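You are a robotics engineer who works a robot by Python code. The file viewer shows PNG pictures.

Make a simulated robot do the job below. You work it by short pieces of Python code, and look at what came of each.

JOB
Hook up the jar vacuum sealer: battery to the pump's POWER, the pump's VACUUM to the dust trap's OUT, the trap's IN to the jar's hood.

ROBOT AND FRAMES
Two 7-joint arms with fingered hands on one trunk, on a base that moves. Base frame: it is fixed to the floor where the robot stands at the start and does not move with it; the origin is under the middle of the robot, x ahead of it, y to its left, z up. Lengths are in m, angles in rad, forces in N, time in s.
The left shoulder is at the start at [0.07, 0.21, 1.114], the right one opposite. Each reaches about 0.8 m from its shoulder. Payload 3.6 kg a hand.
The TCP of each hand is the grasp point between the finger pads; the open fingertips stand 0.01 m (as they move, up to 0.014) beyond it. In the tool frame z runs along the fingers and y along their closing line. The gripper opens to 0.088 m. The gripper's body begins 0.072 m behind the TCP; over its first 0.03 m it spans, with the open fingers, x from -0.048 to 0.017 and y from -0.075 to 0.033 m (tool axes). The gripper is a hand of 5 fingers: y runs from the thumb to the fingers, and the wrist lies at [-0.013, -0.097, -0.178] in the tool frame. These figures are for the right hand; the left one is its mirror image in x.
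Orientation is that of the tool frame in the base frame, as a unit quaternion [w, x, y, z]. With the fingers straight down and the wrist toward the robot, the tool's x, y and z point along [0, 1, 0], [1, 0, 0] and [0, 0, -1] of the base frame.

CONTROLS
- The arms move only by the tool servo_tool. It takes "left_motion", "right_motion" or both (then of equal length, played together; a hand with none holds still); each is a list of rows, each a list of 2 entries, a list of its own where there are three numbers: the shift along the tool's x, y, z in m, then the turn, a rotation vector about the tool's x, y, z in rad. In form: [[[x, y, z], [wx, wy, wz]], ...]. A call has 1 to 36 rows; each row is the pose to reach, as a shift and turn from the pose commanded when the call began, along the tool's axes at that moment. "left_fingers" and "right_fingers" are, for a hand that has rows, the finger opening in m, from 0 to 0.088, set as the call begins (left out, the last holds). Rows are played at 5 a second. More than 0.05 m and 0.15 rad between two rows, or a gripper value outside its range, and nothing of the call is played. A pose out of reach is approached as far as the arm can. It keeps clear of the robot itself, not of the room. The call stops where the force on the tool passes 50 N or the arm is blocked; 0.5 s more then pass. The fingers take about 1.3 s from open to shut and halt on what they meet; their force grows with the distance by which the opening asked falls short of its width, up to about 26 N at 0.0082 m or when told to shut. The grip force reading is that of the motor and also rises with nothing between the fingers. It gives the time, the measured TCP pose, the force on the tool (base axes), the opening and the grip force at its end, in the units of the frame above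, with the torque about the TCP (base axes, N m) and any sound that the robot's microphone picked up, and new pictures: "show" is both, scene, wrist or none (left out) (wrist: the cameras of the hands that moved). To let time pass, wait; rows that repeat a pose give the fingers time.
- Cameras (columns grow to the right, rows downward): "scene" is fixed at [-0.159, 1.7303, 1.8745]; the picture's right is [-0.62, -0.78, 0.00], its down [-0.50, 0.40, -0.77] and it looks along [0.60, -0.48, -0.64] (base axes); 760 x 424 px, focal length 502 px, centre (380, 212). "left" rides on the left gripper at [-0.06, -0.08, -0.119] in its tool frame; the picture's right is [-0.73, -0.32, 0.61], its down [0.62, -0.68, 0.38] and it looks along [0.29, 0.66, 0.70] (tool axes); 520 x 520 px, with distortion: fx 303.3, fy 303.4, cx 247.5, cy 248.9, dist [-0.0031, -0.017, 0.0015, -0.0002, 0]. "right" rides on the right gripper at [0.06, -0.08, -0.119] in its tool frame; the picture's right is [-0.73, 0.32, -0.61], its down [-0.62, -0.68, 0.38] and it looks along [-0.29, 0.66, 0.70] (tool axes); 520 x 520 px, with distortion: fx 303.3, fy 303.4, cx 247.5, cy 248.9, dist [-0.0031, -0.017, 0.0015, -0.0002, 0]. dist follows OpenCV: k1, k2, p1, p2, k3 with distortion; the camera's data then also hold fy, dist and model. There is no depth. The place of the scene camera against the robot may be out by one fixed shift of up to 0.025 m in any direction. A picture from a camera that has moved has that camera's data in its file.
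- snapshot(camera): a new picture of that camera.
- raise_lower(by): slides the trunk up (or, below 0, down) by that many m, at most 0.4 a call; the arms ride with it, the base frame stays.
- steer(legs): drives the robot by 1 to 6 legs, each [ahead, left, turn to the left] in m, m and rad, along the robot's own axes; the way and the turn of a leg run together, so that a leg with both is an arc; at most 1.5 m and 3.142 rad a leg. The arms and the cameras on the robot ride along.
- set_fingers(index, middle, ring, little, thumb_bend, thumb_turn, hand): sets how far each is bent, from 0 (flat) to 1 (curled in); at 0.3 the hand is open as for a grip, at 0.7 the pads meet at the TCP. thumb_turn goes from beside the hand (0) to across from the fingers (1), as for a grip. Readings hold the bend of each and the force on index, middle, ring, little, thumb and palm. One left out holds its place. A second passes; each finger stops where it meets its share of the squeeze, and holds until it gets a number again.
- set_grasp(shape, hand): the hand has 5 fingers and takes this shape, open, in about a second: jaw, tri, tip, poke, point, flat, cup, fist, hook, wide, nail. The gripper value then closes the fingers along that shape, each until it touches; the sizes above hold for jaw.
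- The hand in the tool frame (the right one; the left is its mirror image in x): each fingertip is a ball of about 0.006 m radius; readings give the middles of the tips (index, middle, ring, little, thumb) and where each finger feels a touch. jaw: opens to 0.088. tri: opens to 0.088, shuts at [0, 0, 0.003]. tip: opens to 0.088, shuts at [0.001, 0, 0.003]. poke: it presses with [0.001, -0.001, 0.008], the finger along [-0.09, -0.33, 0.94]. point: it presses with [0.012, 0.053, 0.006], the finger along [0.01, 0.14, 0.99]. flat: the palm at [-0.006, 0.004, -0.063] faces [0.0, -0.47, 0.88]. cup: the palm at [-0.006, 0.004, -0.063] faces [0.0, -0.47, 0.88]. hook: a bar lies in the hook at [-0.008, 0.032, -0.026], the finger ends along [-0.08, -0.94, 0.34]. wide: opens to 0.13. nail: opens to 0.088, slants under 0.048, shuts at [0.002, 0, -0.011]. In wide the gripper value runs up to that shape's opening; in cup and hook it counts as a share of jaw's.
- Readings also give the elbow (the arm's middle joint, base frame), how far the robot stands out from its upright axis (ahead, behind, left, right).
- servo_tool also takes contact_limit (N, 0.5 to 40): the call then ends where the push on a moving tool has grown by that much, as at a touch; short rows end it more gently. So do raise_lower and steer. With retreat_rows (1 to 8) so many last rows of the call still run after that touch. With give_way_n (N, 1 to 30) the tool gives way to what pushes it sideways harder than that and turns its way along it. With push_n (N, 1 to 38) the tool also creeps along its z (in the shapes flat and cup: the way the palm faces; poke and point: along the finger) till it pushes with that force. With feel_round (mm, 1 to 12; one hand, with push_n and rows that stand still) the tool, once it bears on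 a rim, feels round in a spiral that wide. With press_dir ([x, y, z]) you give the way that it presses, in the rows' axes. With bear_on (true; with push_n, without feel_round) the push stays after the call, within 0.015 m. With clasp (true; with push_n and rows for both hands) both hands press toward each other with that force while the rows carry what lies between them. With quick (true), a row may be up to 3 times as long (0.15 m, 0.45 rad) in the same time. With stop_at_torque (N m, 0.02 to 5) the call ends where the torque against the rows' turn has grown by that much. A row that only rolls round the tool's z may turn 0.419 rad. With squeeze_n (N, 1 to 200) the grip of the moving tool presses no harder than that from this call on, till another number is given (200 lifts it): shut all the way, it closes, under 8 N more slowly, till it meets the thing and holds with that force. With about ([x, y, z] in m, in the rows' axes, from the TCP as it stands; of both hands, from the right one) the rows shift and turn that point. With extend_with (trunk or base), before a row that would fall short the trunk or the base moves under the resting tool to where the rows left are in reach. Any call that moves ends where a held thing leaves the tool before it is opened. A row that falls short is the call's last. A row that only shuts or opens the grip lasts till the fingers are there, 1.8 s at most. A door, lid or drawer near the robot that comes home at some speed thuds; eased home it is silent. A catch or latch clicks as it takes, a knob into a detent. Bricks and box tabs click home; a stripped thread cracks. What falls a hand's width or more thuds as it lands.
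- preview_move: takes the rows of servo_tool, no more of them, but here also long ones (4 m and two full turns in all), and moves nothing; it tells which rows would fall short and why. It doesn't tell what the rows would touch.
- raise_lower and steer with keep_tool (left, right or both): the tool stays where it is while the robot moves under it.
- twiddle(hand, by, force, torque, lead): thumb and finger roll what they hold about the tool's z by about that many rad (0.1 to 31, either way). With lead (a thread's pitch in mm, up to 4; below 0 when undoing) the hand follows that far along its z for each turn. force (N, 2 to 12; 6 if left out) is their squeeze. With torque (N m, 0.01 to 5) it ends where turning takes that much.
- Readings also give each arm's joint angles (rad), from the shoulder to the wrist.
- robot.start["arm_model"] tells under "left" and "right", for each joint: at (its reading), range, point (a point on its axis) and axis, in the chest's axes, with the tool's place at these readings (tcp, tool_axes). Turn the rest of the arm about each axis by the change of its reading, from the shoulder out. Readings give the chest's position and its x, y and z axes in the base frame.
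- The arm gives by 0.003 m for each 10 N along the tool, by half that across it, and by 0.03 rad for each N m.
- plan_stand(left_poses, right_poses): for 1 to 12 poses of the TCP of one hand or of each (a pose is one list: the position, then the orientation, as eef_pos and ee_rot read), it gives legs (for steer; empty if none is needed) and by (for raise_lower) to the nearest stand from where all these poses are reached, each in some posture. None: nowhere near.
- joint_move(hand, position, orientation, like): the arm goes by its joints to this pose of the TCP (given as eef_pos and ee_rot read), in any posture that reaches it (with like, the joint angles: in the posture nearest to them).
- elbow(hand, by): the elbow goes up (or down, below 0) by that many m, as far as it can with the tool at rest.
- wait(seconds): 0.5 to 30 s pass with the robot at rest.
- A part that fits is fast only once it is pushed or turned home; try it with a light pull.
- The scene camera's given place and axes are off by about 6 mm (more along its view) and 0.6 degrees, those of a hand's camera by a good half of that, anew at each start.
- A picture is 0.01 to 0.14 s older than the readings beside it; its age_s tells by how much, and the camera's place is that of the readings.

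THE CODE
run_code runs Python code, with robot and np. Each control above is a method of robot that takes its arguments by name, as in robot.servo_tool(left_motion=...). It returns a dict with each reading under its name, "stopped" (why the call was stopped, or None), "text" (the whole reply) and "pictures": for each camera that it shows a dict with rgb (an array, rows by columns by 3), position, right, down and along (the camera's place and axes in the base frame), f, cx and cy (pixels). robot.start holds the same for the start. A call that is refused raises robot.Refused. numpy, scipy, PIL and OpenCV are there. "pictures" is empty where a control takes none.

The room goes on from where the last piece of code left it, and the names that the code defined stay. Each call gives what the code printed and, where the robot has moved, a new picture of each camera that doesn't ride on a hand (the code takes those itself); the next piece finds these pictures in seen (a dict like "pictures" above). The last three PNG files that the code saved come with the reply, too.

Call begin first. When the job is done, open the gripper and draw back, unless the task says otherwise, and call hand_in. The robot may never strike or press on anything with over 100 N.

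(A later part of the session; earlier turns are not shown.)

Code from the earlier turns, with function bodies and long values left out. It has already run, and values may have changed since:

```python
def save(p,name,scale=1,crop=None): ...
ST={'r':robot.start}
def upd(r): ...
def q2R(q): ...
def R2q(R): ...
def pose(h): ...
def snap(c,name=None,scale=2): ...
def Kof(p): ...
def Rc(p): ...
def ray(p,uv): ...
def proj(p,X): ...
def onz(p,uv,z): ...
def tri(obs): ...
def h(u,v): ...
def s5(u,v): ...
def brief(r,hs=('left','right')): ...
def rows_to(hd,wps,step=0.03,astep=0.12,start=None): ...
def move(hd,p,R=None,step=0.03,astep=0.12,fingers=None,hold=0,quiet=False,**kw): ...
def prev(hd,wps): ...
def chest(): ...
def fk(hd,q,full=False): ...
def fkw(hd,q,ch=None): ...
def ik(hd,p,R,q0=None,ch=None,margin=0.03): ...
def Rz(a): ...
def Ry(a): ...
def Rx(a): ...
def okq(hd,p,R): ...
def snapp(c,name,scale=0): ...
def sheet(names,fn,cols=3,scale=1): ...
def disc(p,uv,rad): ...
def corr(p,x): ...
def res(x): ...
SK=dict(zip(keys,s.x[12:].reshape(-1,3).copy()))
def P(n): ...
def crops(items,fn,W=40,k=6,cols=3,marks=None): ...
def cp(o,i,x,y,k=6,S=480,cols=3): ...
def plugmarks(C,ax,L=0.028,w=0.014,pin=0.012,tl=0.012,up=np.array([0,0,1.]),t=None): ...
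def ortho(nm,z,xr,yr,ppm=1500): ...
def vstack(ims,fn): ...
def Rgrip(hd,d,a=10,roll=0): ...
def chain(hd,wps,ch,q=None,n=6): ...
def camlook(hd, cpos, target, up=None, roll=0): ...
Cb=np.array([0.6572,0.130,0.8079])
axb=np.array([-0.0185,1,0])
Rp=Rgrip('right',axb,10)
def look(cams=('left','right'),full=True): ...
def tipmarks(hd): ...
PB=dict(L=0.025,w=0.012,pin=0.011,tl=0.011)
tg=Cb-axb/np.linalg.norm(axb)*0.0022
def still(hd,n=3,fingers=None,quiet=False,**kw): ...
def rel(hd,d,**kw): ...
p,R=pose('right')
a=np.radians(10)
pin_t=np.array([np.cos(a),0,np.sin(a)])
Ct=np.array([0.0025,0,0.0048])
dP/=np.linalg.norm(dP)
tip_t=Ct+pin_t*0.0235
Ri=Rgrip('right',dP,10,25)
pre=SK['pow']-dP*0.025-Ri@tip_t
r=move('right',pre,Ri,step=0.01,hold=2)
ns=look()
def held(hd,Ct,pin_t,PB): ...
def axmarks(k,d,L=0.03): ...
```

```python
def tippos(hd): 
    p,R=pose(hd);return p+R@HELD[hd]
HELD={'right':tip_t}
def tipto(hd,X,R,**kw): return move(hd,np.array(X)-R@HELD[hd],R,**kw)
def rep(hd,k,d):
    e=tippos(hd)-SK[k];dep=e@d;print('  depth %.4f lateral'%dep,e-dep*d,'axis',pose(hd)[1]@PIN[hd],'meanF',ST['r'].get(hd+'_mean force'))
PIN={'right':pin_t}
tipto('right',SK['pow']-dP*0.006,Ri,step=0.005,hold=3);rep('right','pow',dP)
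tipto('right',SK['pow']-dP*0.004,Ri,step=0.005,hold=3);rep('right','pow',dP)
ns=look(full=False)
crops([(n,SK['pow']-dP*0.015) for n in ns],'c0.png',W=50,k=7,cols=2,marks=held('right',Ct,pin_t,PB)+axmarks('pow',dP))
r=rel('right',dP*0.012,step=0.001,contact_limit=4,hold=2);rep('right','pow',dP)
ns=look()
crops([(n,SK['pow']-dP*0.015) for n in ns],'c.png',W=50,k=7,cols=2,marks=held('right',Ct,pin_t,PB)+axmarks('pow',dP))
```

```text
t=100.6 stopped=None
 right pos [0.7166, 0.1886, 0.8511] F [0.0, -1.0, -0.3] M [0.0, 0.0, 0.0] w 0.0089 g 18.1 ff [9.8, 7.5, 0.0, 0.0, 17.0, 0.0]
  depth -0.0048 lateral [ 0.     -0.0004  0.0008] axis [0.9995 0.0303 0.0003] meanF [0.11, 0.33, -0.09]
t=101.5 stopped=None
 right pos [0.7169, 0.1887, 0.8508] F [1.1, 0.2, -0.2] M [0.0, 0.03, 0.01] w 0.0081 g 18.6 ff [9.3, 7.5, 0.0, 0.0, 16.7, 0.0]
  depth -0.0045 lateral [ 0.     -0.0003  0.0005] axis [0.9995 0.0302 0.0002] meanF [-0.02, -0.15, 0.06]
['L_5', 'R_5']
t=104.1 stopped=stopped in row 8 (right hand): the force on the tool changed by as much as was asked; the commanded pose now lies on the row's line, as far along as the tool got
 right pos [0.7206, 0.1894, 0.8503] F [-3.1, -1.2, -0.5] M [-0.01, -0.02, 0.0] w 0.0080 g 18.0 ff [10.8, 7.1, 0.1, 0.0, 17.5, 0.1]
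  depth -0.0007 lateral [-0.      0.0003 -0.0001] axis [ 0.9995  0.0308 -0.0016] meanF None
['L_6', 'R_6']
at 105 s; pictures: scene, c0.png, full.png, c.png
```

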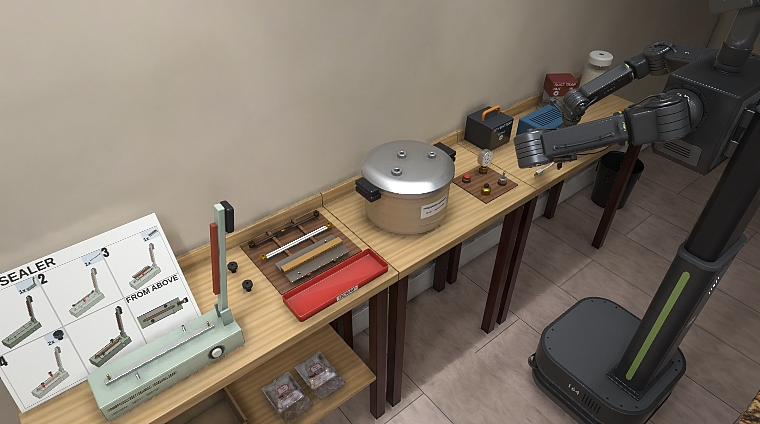

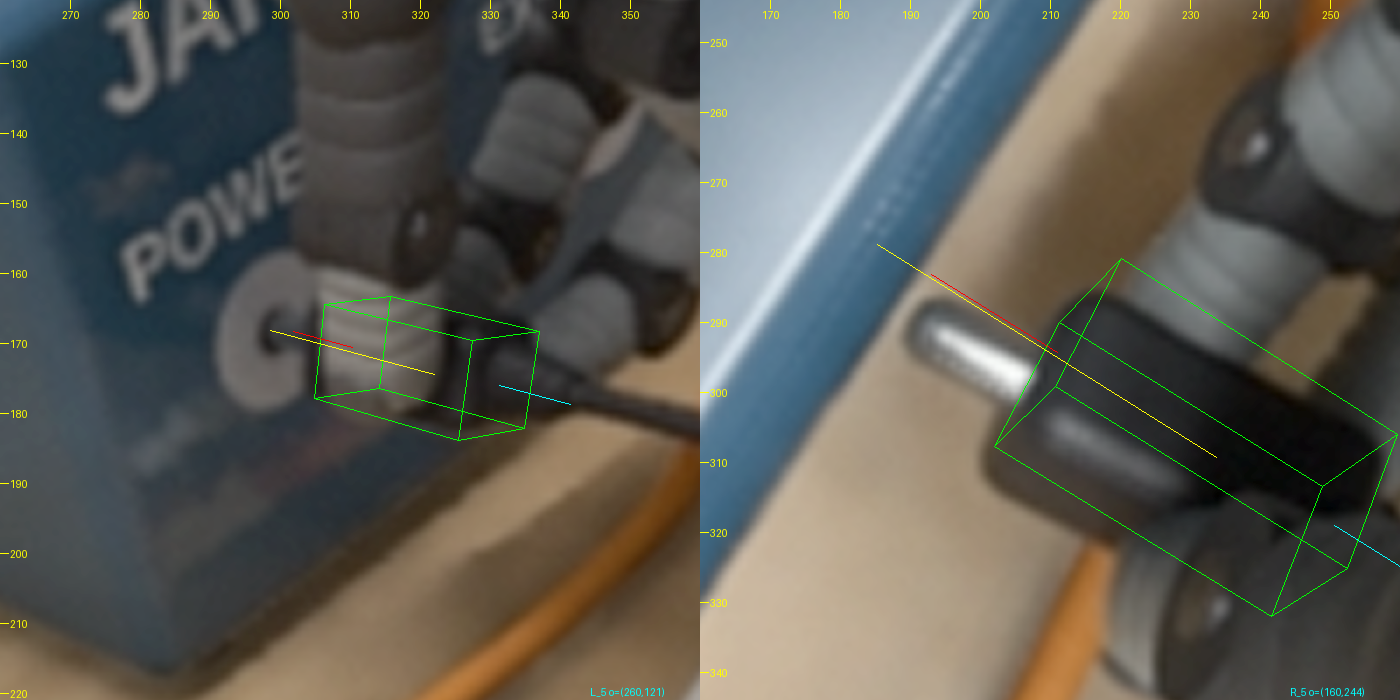

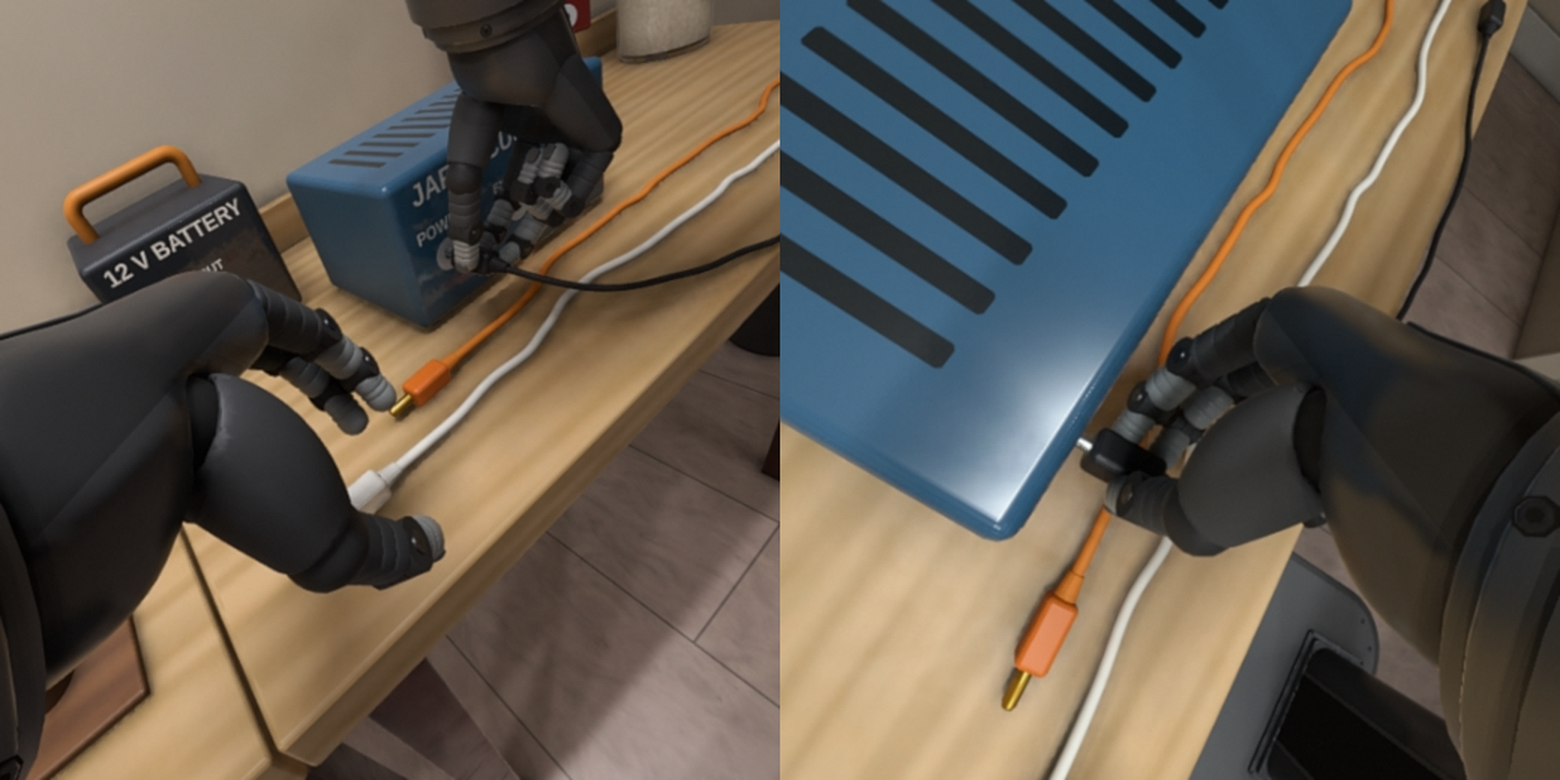

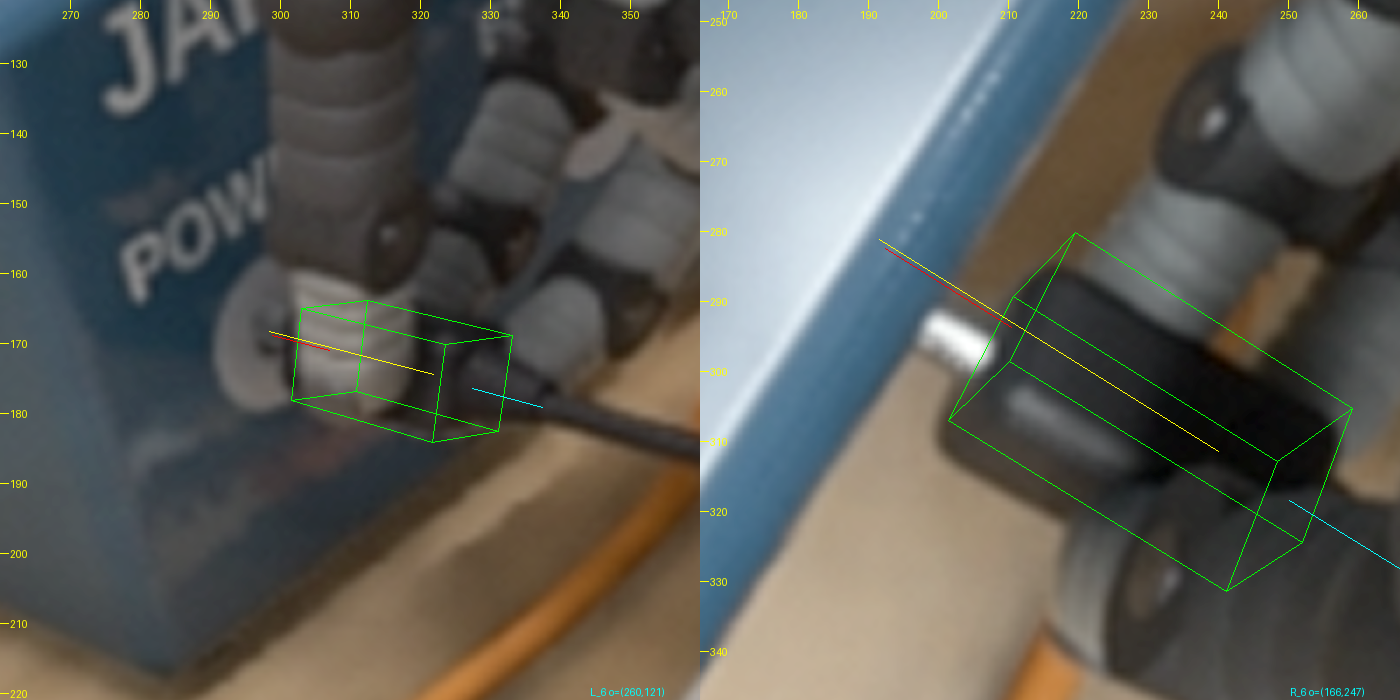

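```python
r=rel('right',-dP*0.003,hold=1);rep('right','pow',dP)
tipto('right',SK['pow']-dP*0.003+[0,-0.0014,0.0],Ri,hold=2);rep('right','pow',dP)
r=rel('right',dP*0.012,step=0.001,contact_limit=4,hold=2);rep('right','pow',dP)
print(r['right_fingertips'])
ns=look()
crops([(n,SK['pow']-dP*0.015) for n in ns],'c.png',W=50,k=7,cols=2,marks=held('right',Ct,pin_t,PB)+axmarks('pow',dP))
```

```text
t=105.6 stopped=None
 right pos [0.7181, 0.1883, 0.8479] F [0.1, -1.2, -0.4] M [-0.02, 0.04, -0.03] w 0.0081 g 18.3 ff [11.0, 5.4, 0.0, 0.1, 16.2, 0.0]
  depth -0.0033 lateral [ 0.     -0.0008 -0.0024] axis [0.9995 0.0302 0.0002] meanF None
t=106.4 stopped=None
 right pos [0.7186, 0.1884, 0.8526] F [-0.4, -0.4, -0.7] M [-0.04, 0.0, -0.03] w 0.0093 g 17.6 ff [10.4, 7.3, 0.0, 0.0, 17.6, 0.0]
  depth -0.0027 lateral [ 0.     -0.0009  0.0024] axis [0.9998 0.022  0.0028] meanF [-0.13, 0.82, 0.03]
t=108.6 stopped=stopped in row 8 (right hand): the force on the tool changed by as much as was asked; the commanded pose now lies on the row's line, as far along as the tool got
 right pos [0.7221, 0.1882, 0.852] F [-2.2, -0.4, 0.1] M [0.0, -0.03, 0.05] w 0.0084 g 18.3 ff [8.7, 8.9, 0.0, 0.0, 17.9, 0.0]
  depth 0.0008 lateral [ 0.     -0.0012  0.0018] axis [0.9998 0.022  0.0028] meanF None
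[[0.0083, 0.0077, 0.0033], [-0.0076, 0.0105, 0.0037], [-0.0216, -0.0045, -0.055], [-0.0309, -0.005, -0.0587], [-0.0019, -0.0126, 0.0024]]
['L_7', 'R_7']
at 109 s; pictures: scene, full.png, c.png
```

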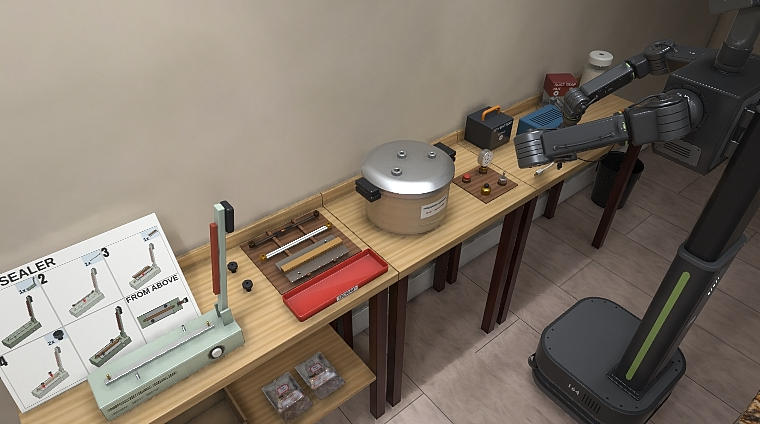

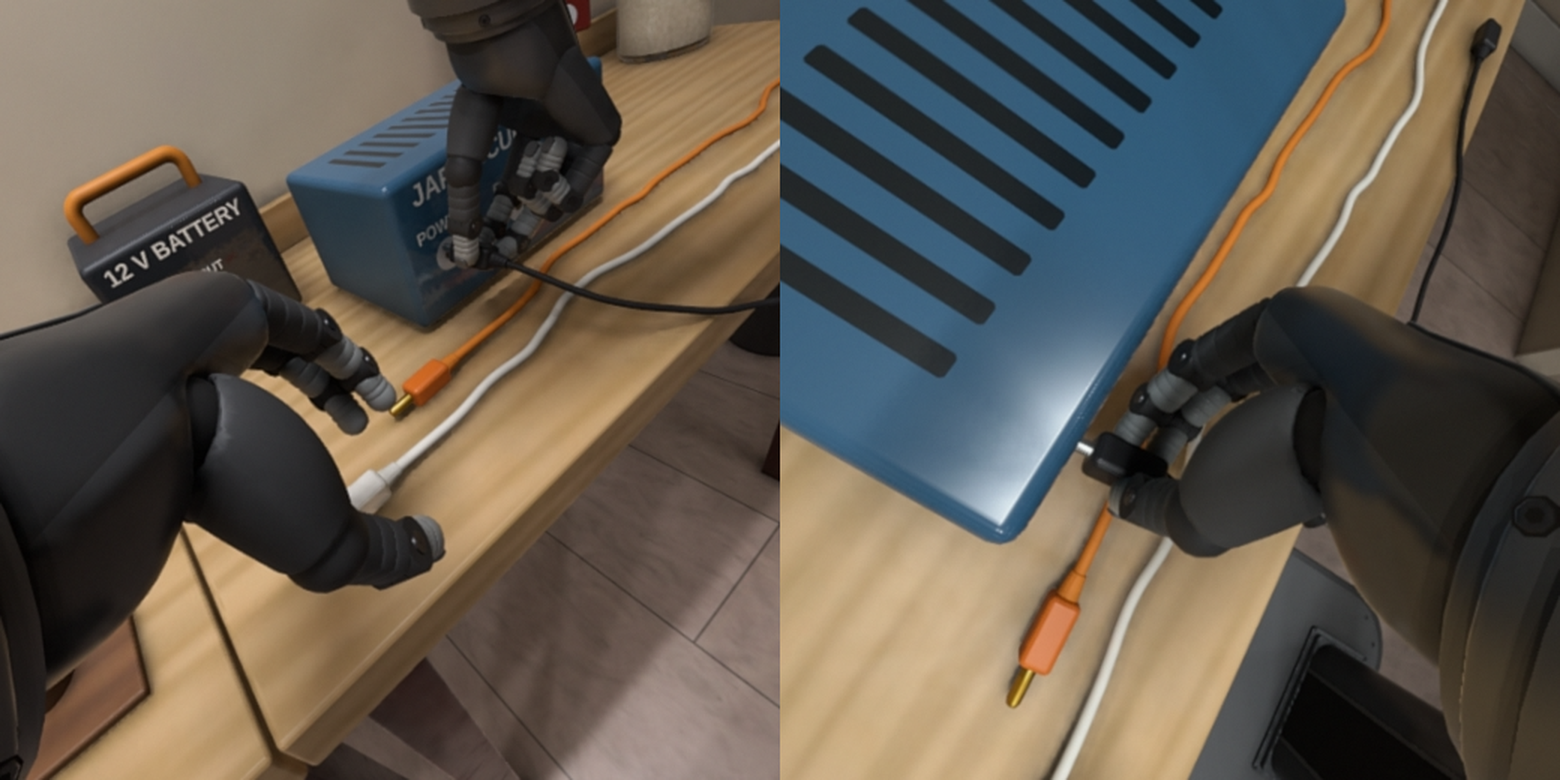

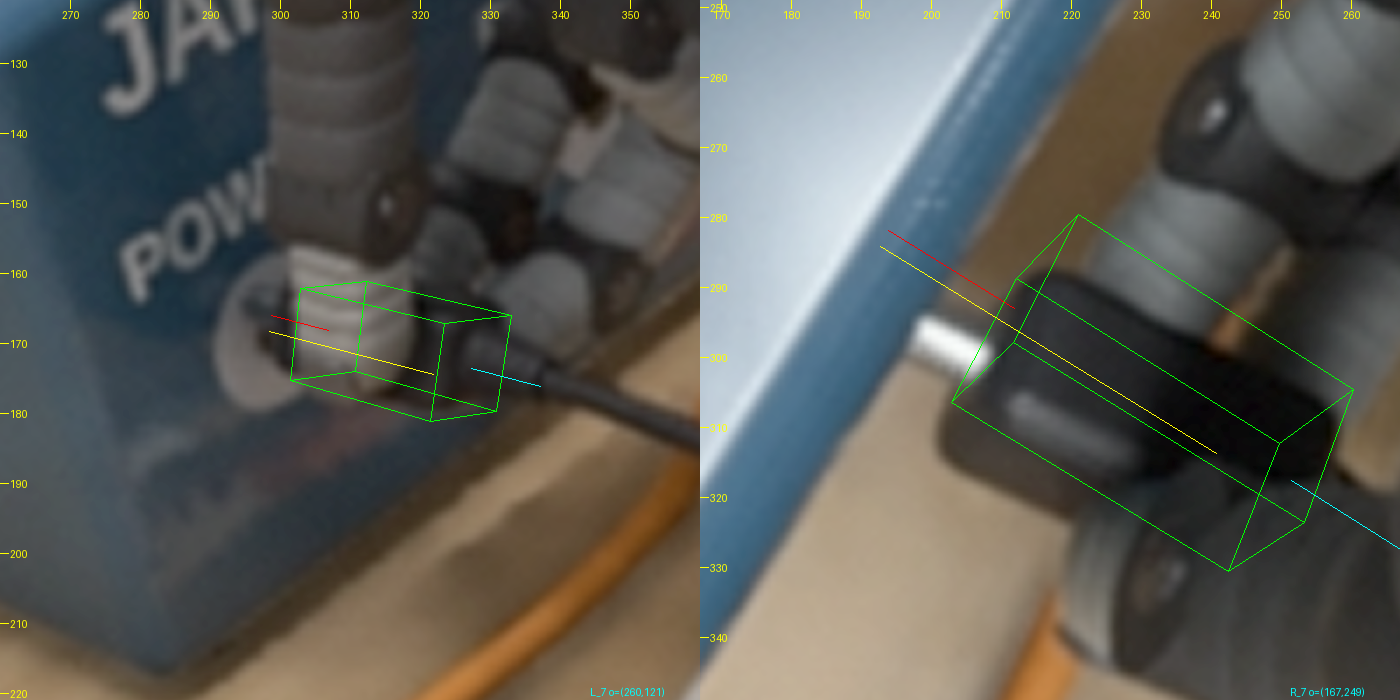

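```python
snap('right','R_8',0)
vstack([ortho(n,0.808,(0.55,0.75),(-0.4,0.1),1500) for n in ['R_4','R_6','R_7','R_8']],'o.png')
save(seen['scene'],'sc.png',5,(500,80,680,210))
```

```text
at 109 s; pictures: o.png, sc.png
```

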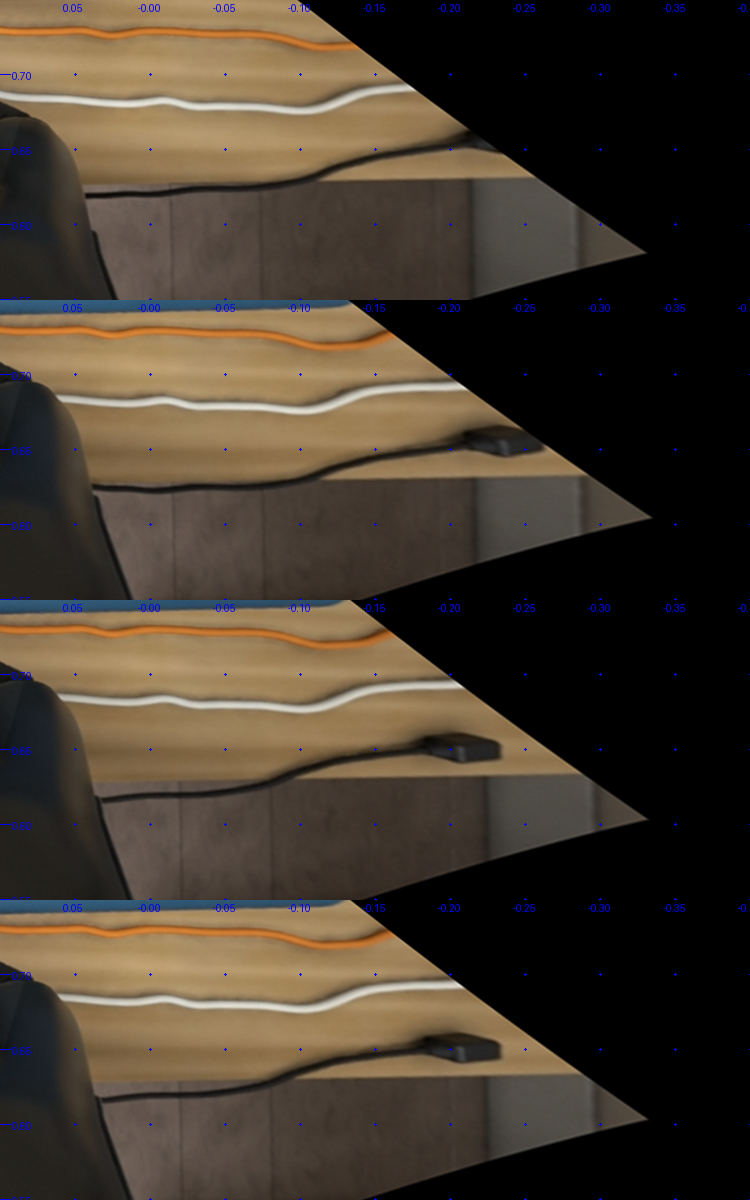

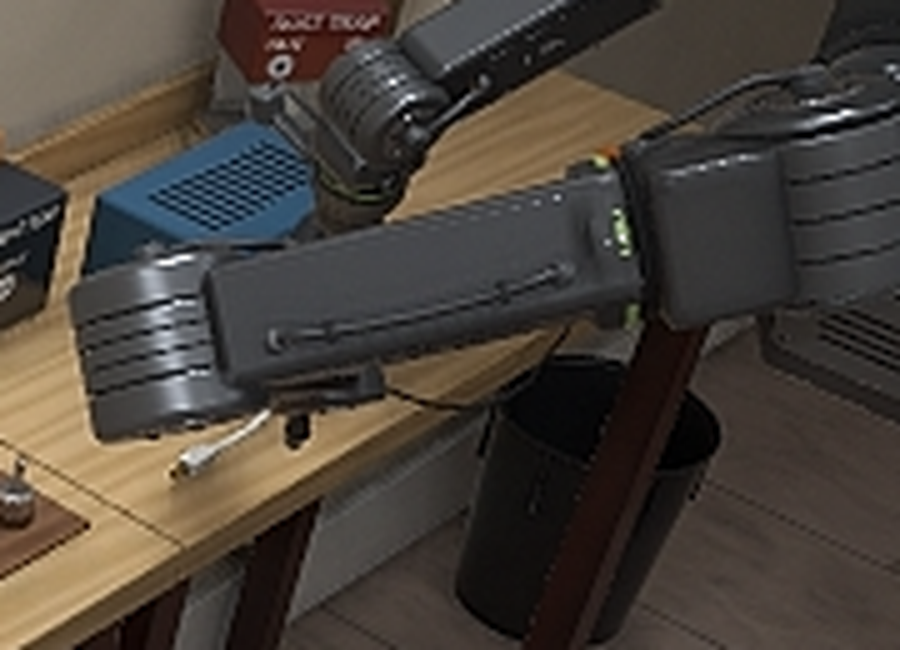

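```python
r=rel('right',-dP*0.005,step=0.002,hold=2);rep('right','pow',dP);print(r['right_fingertips'])
pl,Rl=camlook('left',np.array([0.635,0.39,0.97]),SK['pow']-dP*0.01);print(pl,Rl,okq('left',pl,Rl))
print(prev('left',[(pl,Rl)]))
q=ik('left',pl,Rl)[0];print(fkw('left',q)[2])
r=still('right',4,fingers=0.004,squeeze_n=200);print(r['right_fingertips'],r['right_bend'])
```

```text
t=110.2 stopped=None
 right pos [0.7186, 0.19, 0.8541] F [-0.9, -0.4, 0.6] M [0.0, 0.0, 0.02] w 0.0084 g 18.0 ff [10.9, 6.6, 0.0, 0.0, 17.4, 0.1]
  depth -0.0027 lateral [-0.      0.0007  0.0039] axis [0.9998 0.0216 0.0047] meanF [0.56, -0.24, -0.07]
[[0.0077, 0.0087, 0.0031], [-0.0077, 0.0093, 0.0019], [-0.0216, -0.0045, -0.055], [-0.0309, -0.005, -0.0587], [0.0018, -0.0119, 0.0014]]
[0.7136 0.3329 0.8487] [[ 0.46    0.8736 -0.1588]
 [ 0.7113 -0.4696 -0.523 ]
 [-0.5315  0.1276 -0.8374]] (array([ 1.2 ,  0.52, -2.  ,  1.39,  0.01,  0.03,  2.  ]), np.float64(0.0), np.float64(0.0))
every row is in reach
left fingertips at the last pose, as now bent (base frame): [[0.733, 0.314, 0.853], [0.74, 0.324, 0.846], [0.726, 0.375, 0.875], [0.73, 0.385, 0.875], [0.69, 0.344, 0.844]]
[[0.264  0.4594 1.2707]
 [0.2633 0.5273 1.2707]
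 [0.3373 0.5739 1.242 ]
 [0.5182 0.6596 1.159 ]
 [0.5792 0.615  1.0972]
 [0.6629 0.4804 0.9786]
 [0.6849 0.4418 0.946 ]]
t=111.2 stopped=None
 right pos [0.7184, 0.19, 0.8541] F [-0.7, -0.6, 0.1] M [0.0, -0.02, -0.02] w 0.0085 g 13.6 ff [8.7, 4.5, 0.0, 0.0, 13.1, 0.0]
[[0.0077, 0.0087, 0.0031], [-0.0066, 0.0084, 0.0031], [-0.0216, -0.0045, -0.055], [-0.0309, -0.005, -0.0587], [0.0018, -0.0119, 0.0014]] [0.67, 0.68, 1.0, 1.0, 0.65, 1.0]
at 111 s; pictures: scene
```

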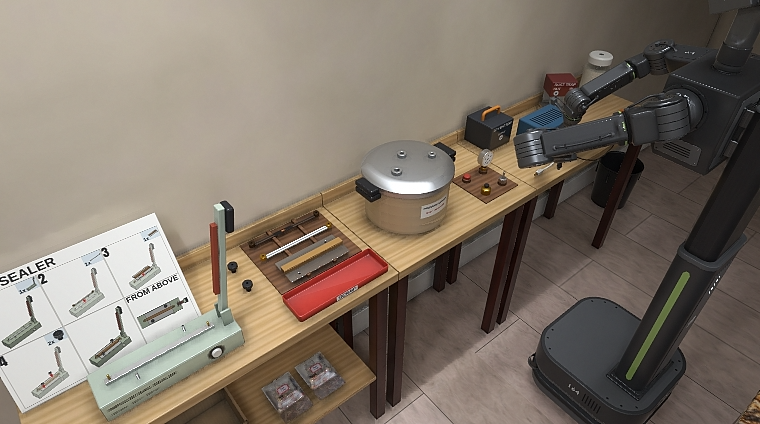

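```python
r=move('left',pl+[0,0,0.012],Rl,hold=1)
ns=look()
crops([(n,SK['pow']-dP*0.015) for n in ns],'c.png',W=45,k=8,cols=2,marks=held('right',Ct,pin_t,PB)+axmarks('pow',dP))
brief(ST['r']);rep('right','pow',dP)
```

```text
t=113.4 stopped=None
 left pos [0.7135, 0.3337, 0.8622] F [0.7, -0.7, 0.4] M [0.0, 0.02, -0.02] w 0.0400 g 0.1 ff [0.0, 0.0, 0.0, 0.1, 0.1, 0.0]
['L_8', 'R_8']
t=113.9 stopped=None
 left pos [0.7139, 0.3335, 0.8625] F [0.1, 0.9, 0.8] M [0.0, 0.03, 0.02] w 0.0400 g 0.1 ff [0.0, 0.0, 0.0, 0.1, 0.0, 0.0]
 right pos [0.7184, 0.19, 0.8541] F [-0.3, 0.5, 0.3] M [-0.05, 0.04, -0.02] w 0.0081 g 13.8 ff [7.6, 5.5, 0.0, 0.1, 13.1, 0.2]
  depth -0.0029 lateral [-0.      0.0007  0.004 ] axis [0.9998 0.0211 0.0067] meanF [-0.39, 0.27, -0.27]
at 114 s; pictures: scene, full.png, c.png
```

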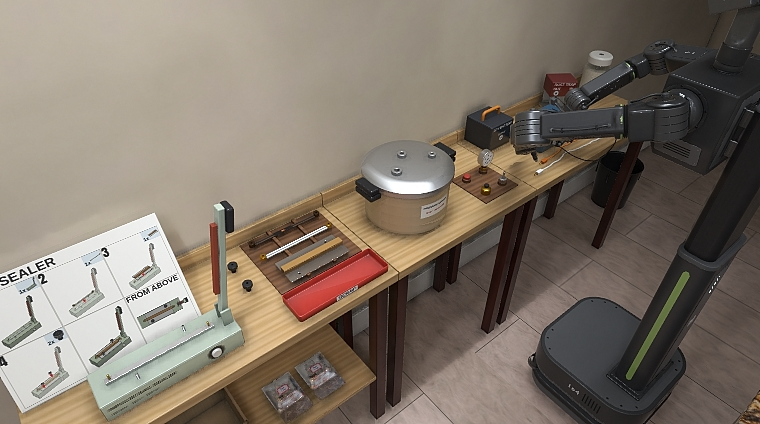

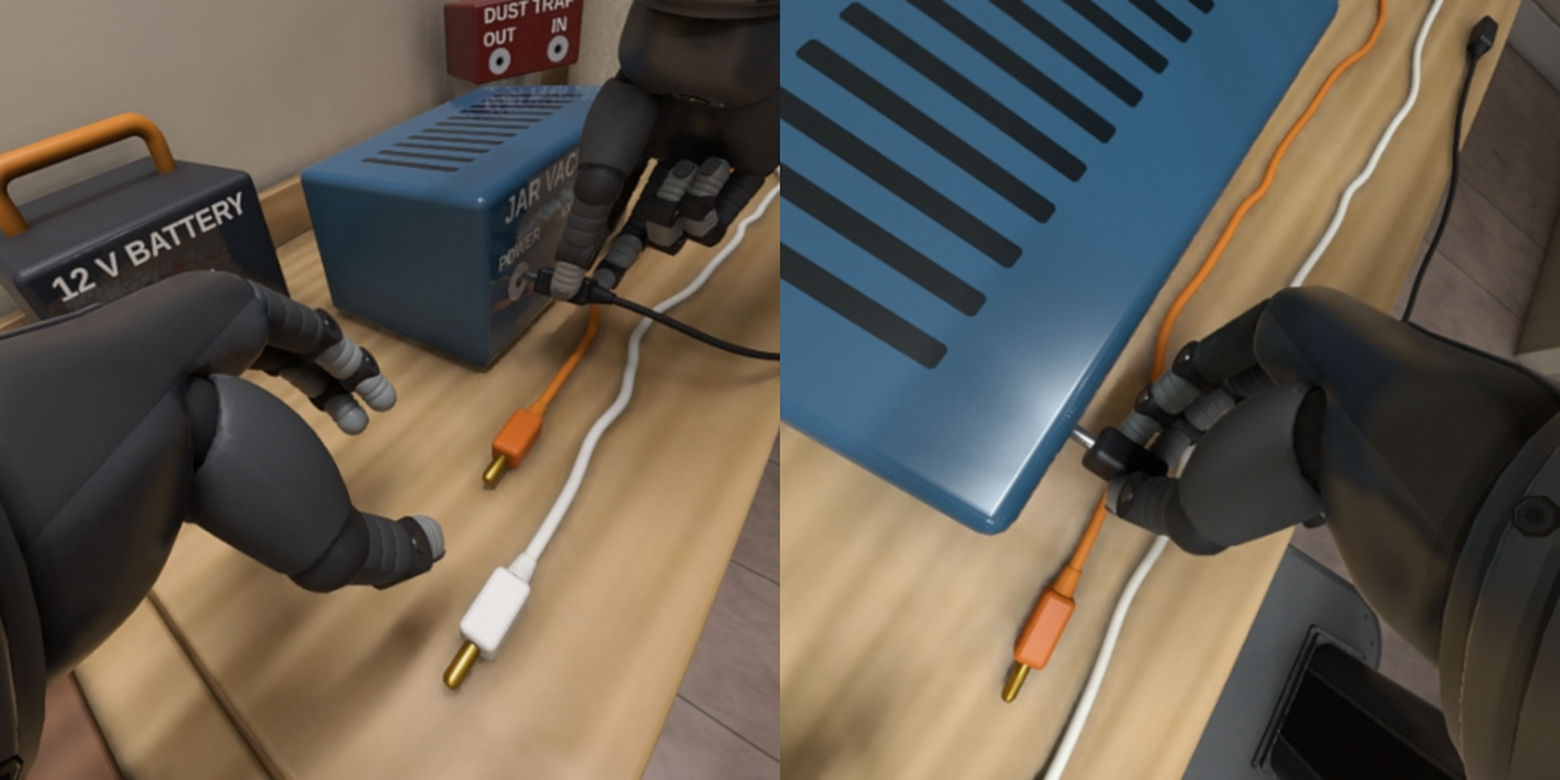

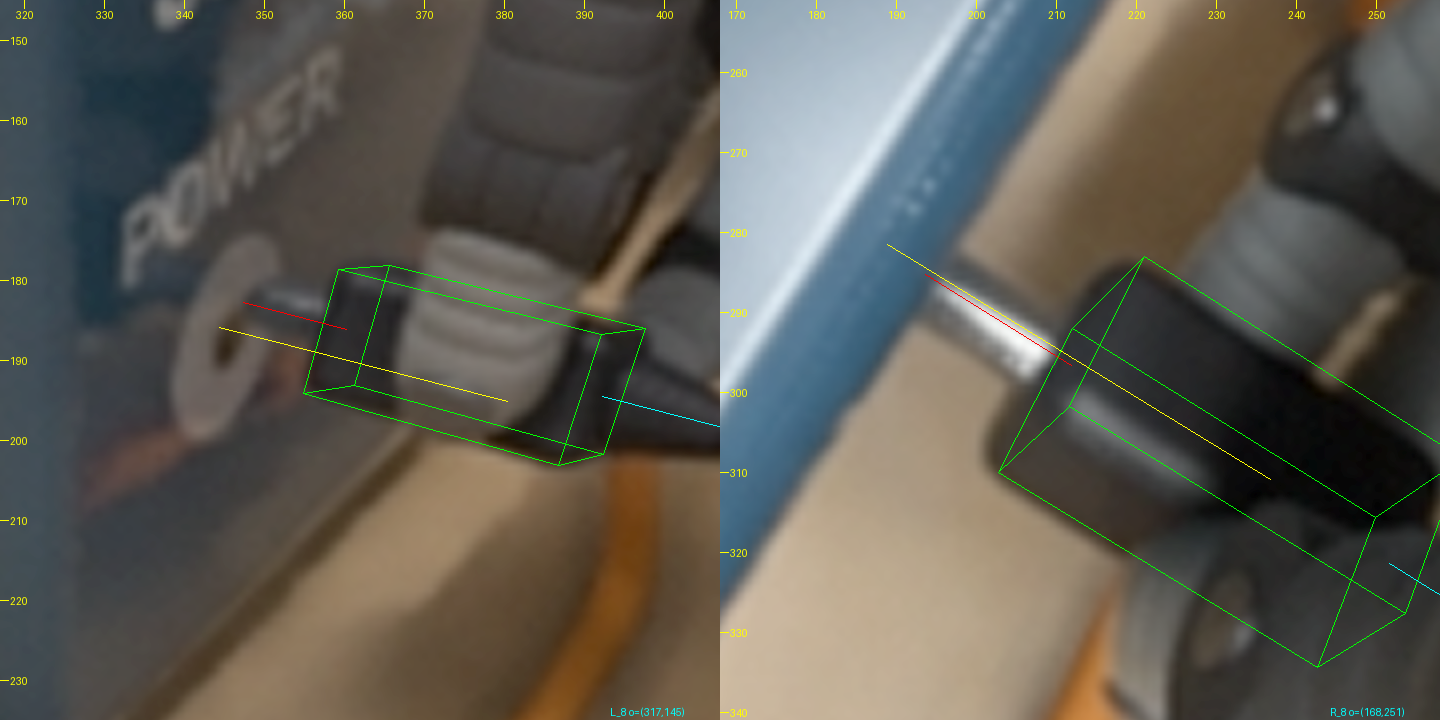

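```python
r=rel('right',[0,-0.001,-0.0037],step=0.001,hold=3);rep('right','pow',dP)
ns=look(full=False)
crops([(n,SK['pow']-dP*0.015) for n in ns],'c.png',W=45,k=8,cols=2,marks=axmarks('pow',dP))
rep('right','pow',dP)
```

```text
t=115.3 stopped=None
 right pos [0.7172, 0.1879, 0.8494] F [0.0, 0.2, -0.3] M [0.0, -0.03, 0.02] w 0.0080 g 13.3 ff [7.2, 6.0, 0.0, 0.0, 12.9, 0.1]
  depth -0.0041 lateral [ 0.     -0.0014 -0.0007] axis [0.9998 0.0211 0.0067] meanF [-0.05, -0.03, -0.45]
['L_9', 'R_9']
  depth -0.0041 lateral [ 0.     -0.0016 -0.0005] axis [0.9998 0.0211 0.0067] meanF [-0.3, -0.09, -0.34]
at 116 s; pictures: scene, c.png
```

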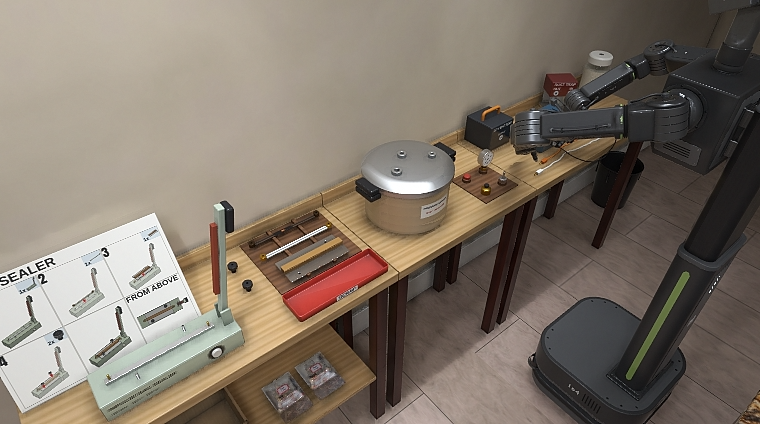

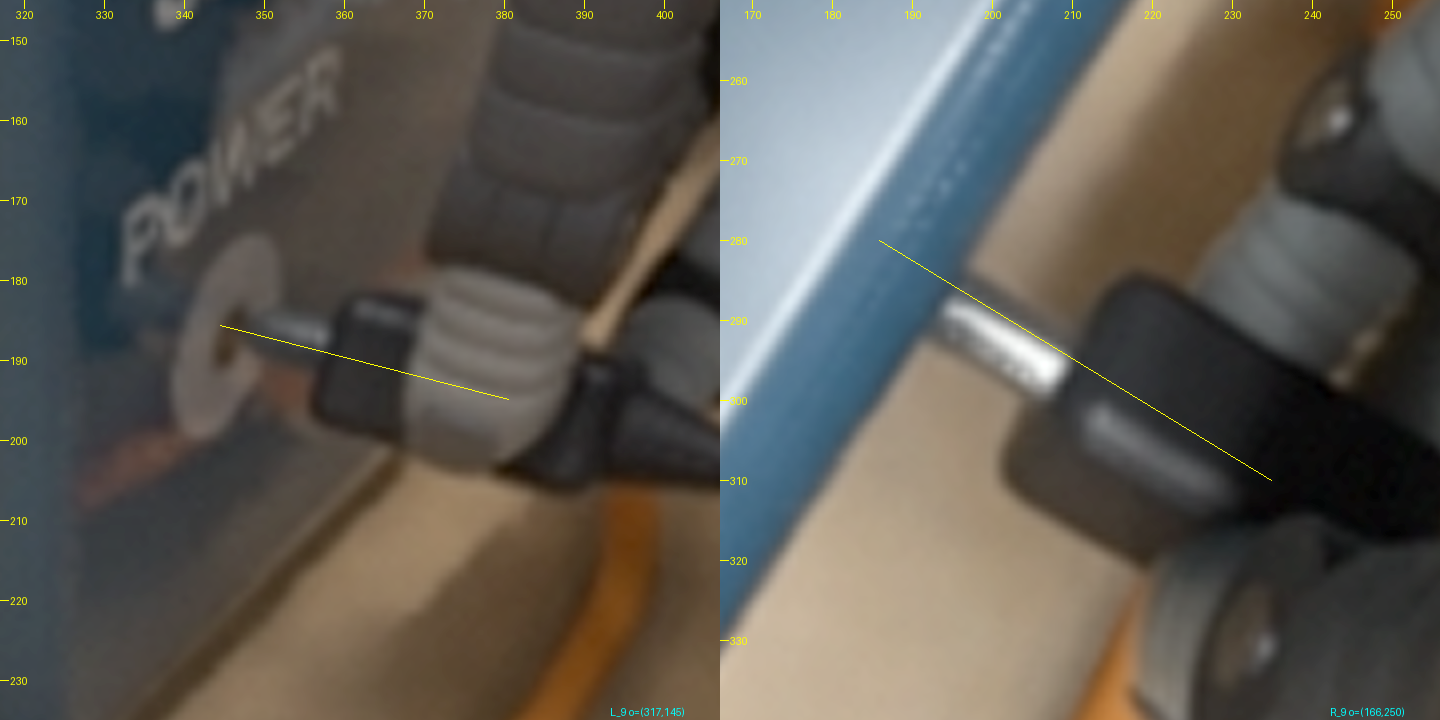

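```python
def feel(hd,d,mm=3,n=10):
    p,R=pose(hd)
    r=upd(robot.servo_tool(**{hd+'_motion':[[[0,0,0],[0,0,0]]]*3},push_n=n,feel_round=mm,press_dir=[float(v) for v in R.T@d]))
    brief(r,(hd,));print([l for l in r['text'].split('\n') if not(l.startswith('left_') or l.startswith('right_') or l.startswith('chest') or l.startswith('trunk') or l.startswith('stands') or l.startswith('robot x'))]);return r
r=rel('right',dP*0.002+[0,0,-0.0005],step=0.001,hold=1);rep('right','pow',dP)
r=feel('right',dP,3,10);rep('right','pow',dP)
ns=look()
crops([(n,SK['pow']-dP*0.015) for n in ns],'c.png',W=45,k=8,cols=2,marks=axmarks('pow',dP))
```

```text
t=116.8 stopped=None
 right pos [0.7196, 0.1874, 0.8485] F [1.0, 0.1, 0.0] M [-0.03, 0.01, 0.02] w 0.0080 g 14.4 ff [6.9, 6.7, 0.0, 0.0, 13.7, 0.0]
  depth -0.0018 lateral [ 0.0001 -0.0019 -0.0017] axis [0.9997 0.0237 0.0052] meanF None
t=133.0 stopped=stopped in row 3 (right hand): it sank and bears again, or is held from two sides; the commanded pose is now the measured one
 right pos [0.7303, 0.1905, 0.85] F [-6.3, -1.1, 0.8] M [-0.02, -0.01, 0.0] w 0.0093 g 16.9 ff [8.3, 7.8, 0.1, 0.1, 15.5, 0.0]
 heard: snap
['time_s: 133.0', "right joints allow a turn about the tool's z of: [5.585, -1.047]", 'the right tool went since the first touch: [0.0058, 0.0019, 0.0014]', 'heard: snap', 'stopped in row 3 (right hand): it sank and bears again, or is held from two sides; the commanded pose is now the measured one']
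  depth 0.0089 lateral [-0.      0.001  -0.0008] axis [ 0.9995  0.0262 -0.0169] meanF [-5.41, -0.22, -0.18]
['L_10', 'R_10']
at 133 s; pictures: scene, full.png, c.png
```

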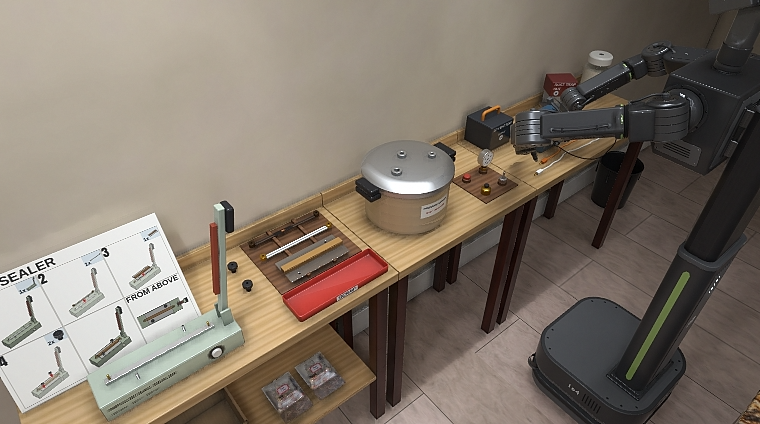

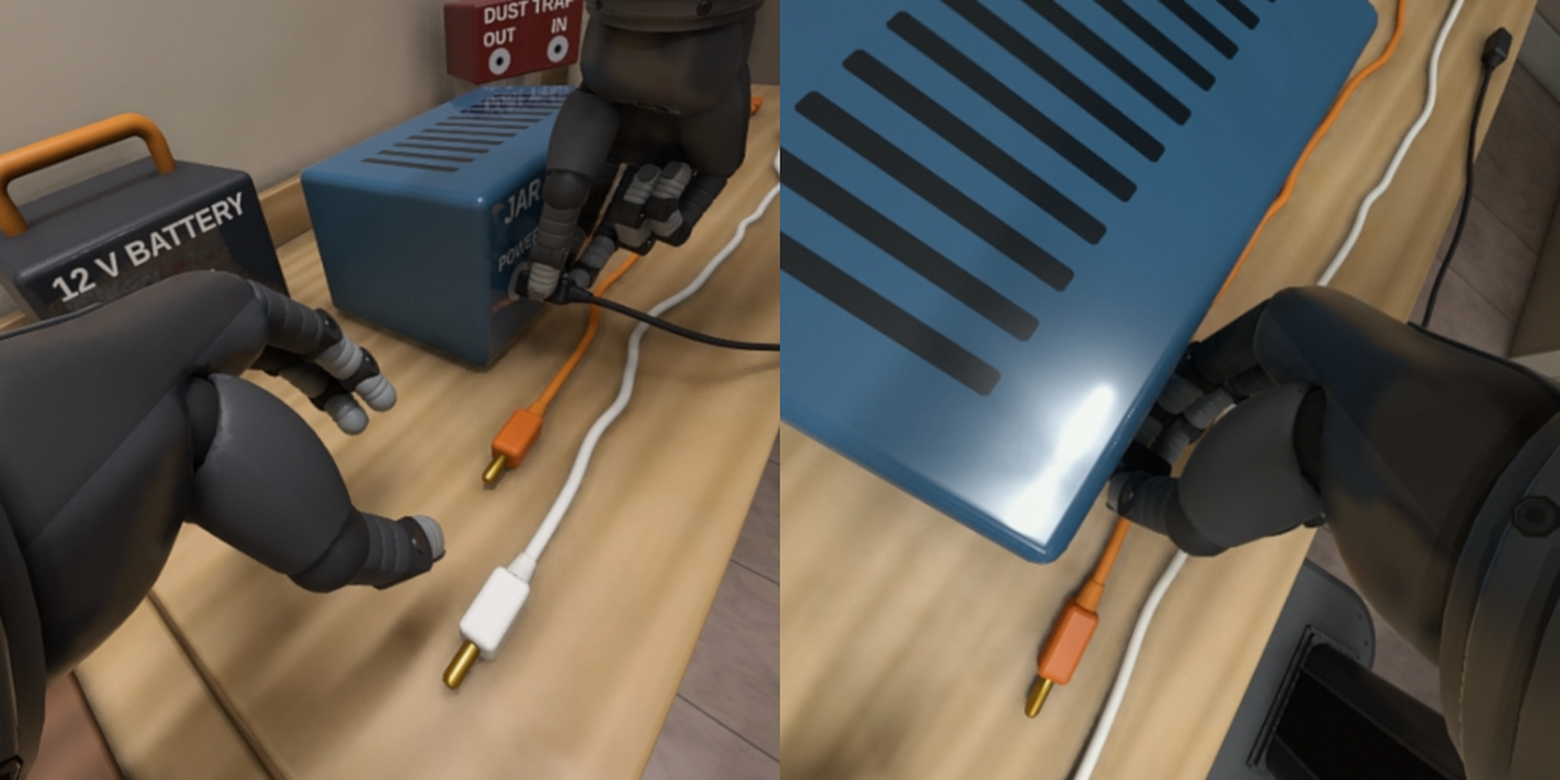

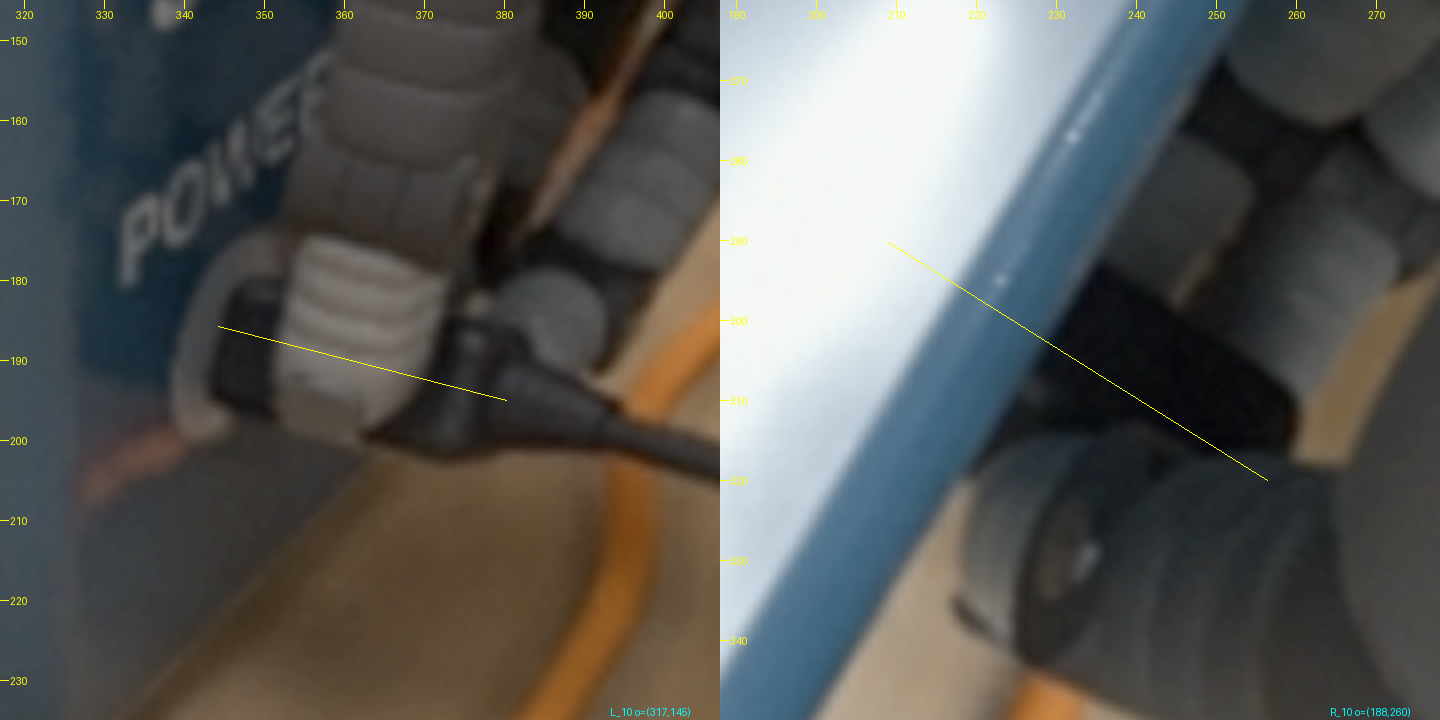

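```python
r=rel('right',dP*0.004,step=0.0005,contact_limit=7);rep('right','pow',dP)
ns1=look(('left',),full=False);rep('right','pow',dP)
for i in range(10):
    r=rel('right',-dP*0.0008,hold=3,quiet=True);rep('right','pow',dP)
    if r['right_mean force'][0]>2.0: break
ns2=look(('left',),full=False)
crops([(n,SK['pow']-dP*0.015) for n in ns1+ns2],'c.png',W=45,k=8,cols=2)
```

```text
t=135.4 stopped=None
 right pos [0.7338, 0.1882, 0.8502] F [-8.4, -1.4, -0.9] M [-0.06, 0.04, 0.01] w 0.0093 g 16.8 ff [8.2, 8.5, 0.0, 0.1, 15.8, 0.1]
  depth 0.0123 lateral [ 0.     -0.0013 -0.0006] axis [ 0.9994  0.029  -0.0204] meanF None
['L_11']
  depth 0.0124 lateral [ 0.     -0.0013 -0.0007] axis [ 0.9994  0.027  -0.0208] meanF [-8.86, -1.26, -0.42]
  depth 0.0108 lateral [-0.      0.0002 -0.0006] axis [ 0.9994  0.0286 -0.0184] meanF [-7.21, -1.57, -0.96]
  depth 0.0106 lateral [-0.      0.0002 -0.0007] axis [ 0.9994  0.0286 -0.0184] meanF [-6.6, -1.23, -0.89]
  depth 0.0107 lateral [-0.      0.0001 -0.0007] axis [ 0.9994  0.0286 -0.0184] meanF [-6.91, -0.79, -1.25]
  depth 0.0101 lateral [-0.      0.0008 -0.001 ] axis [ 0.9996  0.0257 -0.0149] meanF [-3.68, -1.19, -0.91]
  depth 0.0101 lateral [-0.      0.0012 -0.001 ] axis [ 0.9994  0.0302 -0.016 ] meanF [-2.17, -1.18, -0.94]
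  depth 0.0096 lateral [-0.      0.0013 -0.0012] axis [ 0.9994  0.0302 -0.016 ] meanF [0.53, -0.53, -1.23]
  depth 0.0094 lateral [-0.      0.0013 -0.0012] axis [ 0.9995  0.0285 -0.0163] meanF [2.35, -0.91, -0.63]
['L_12']
at 143 s; pictures: scene, c.png
```

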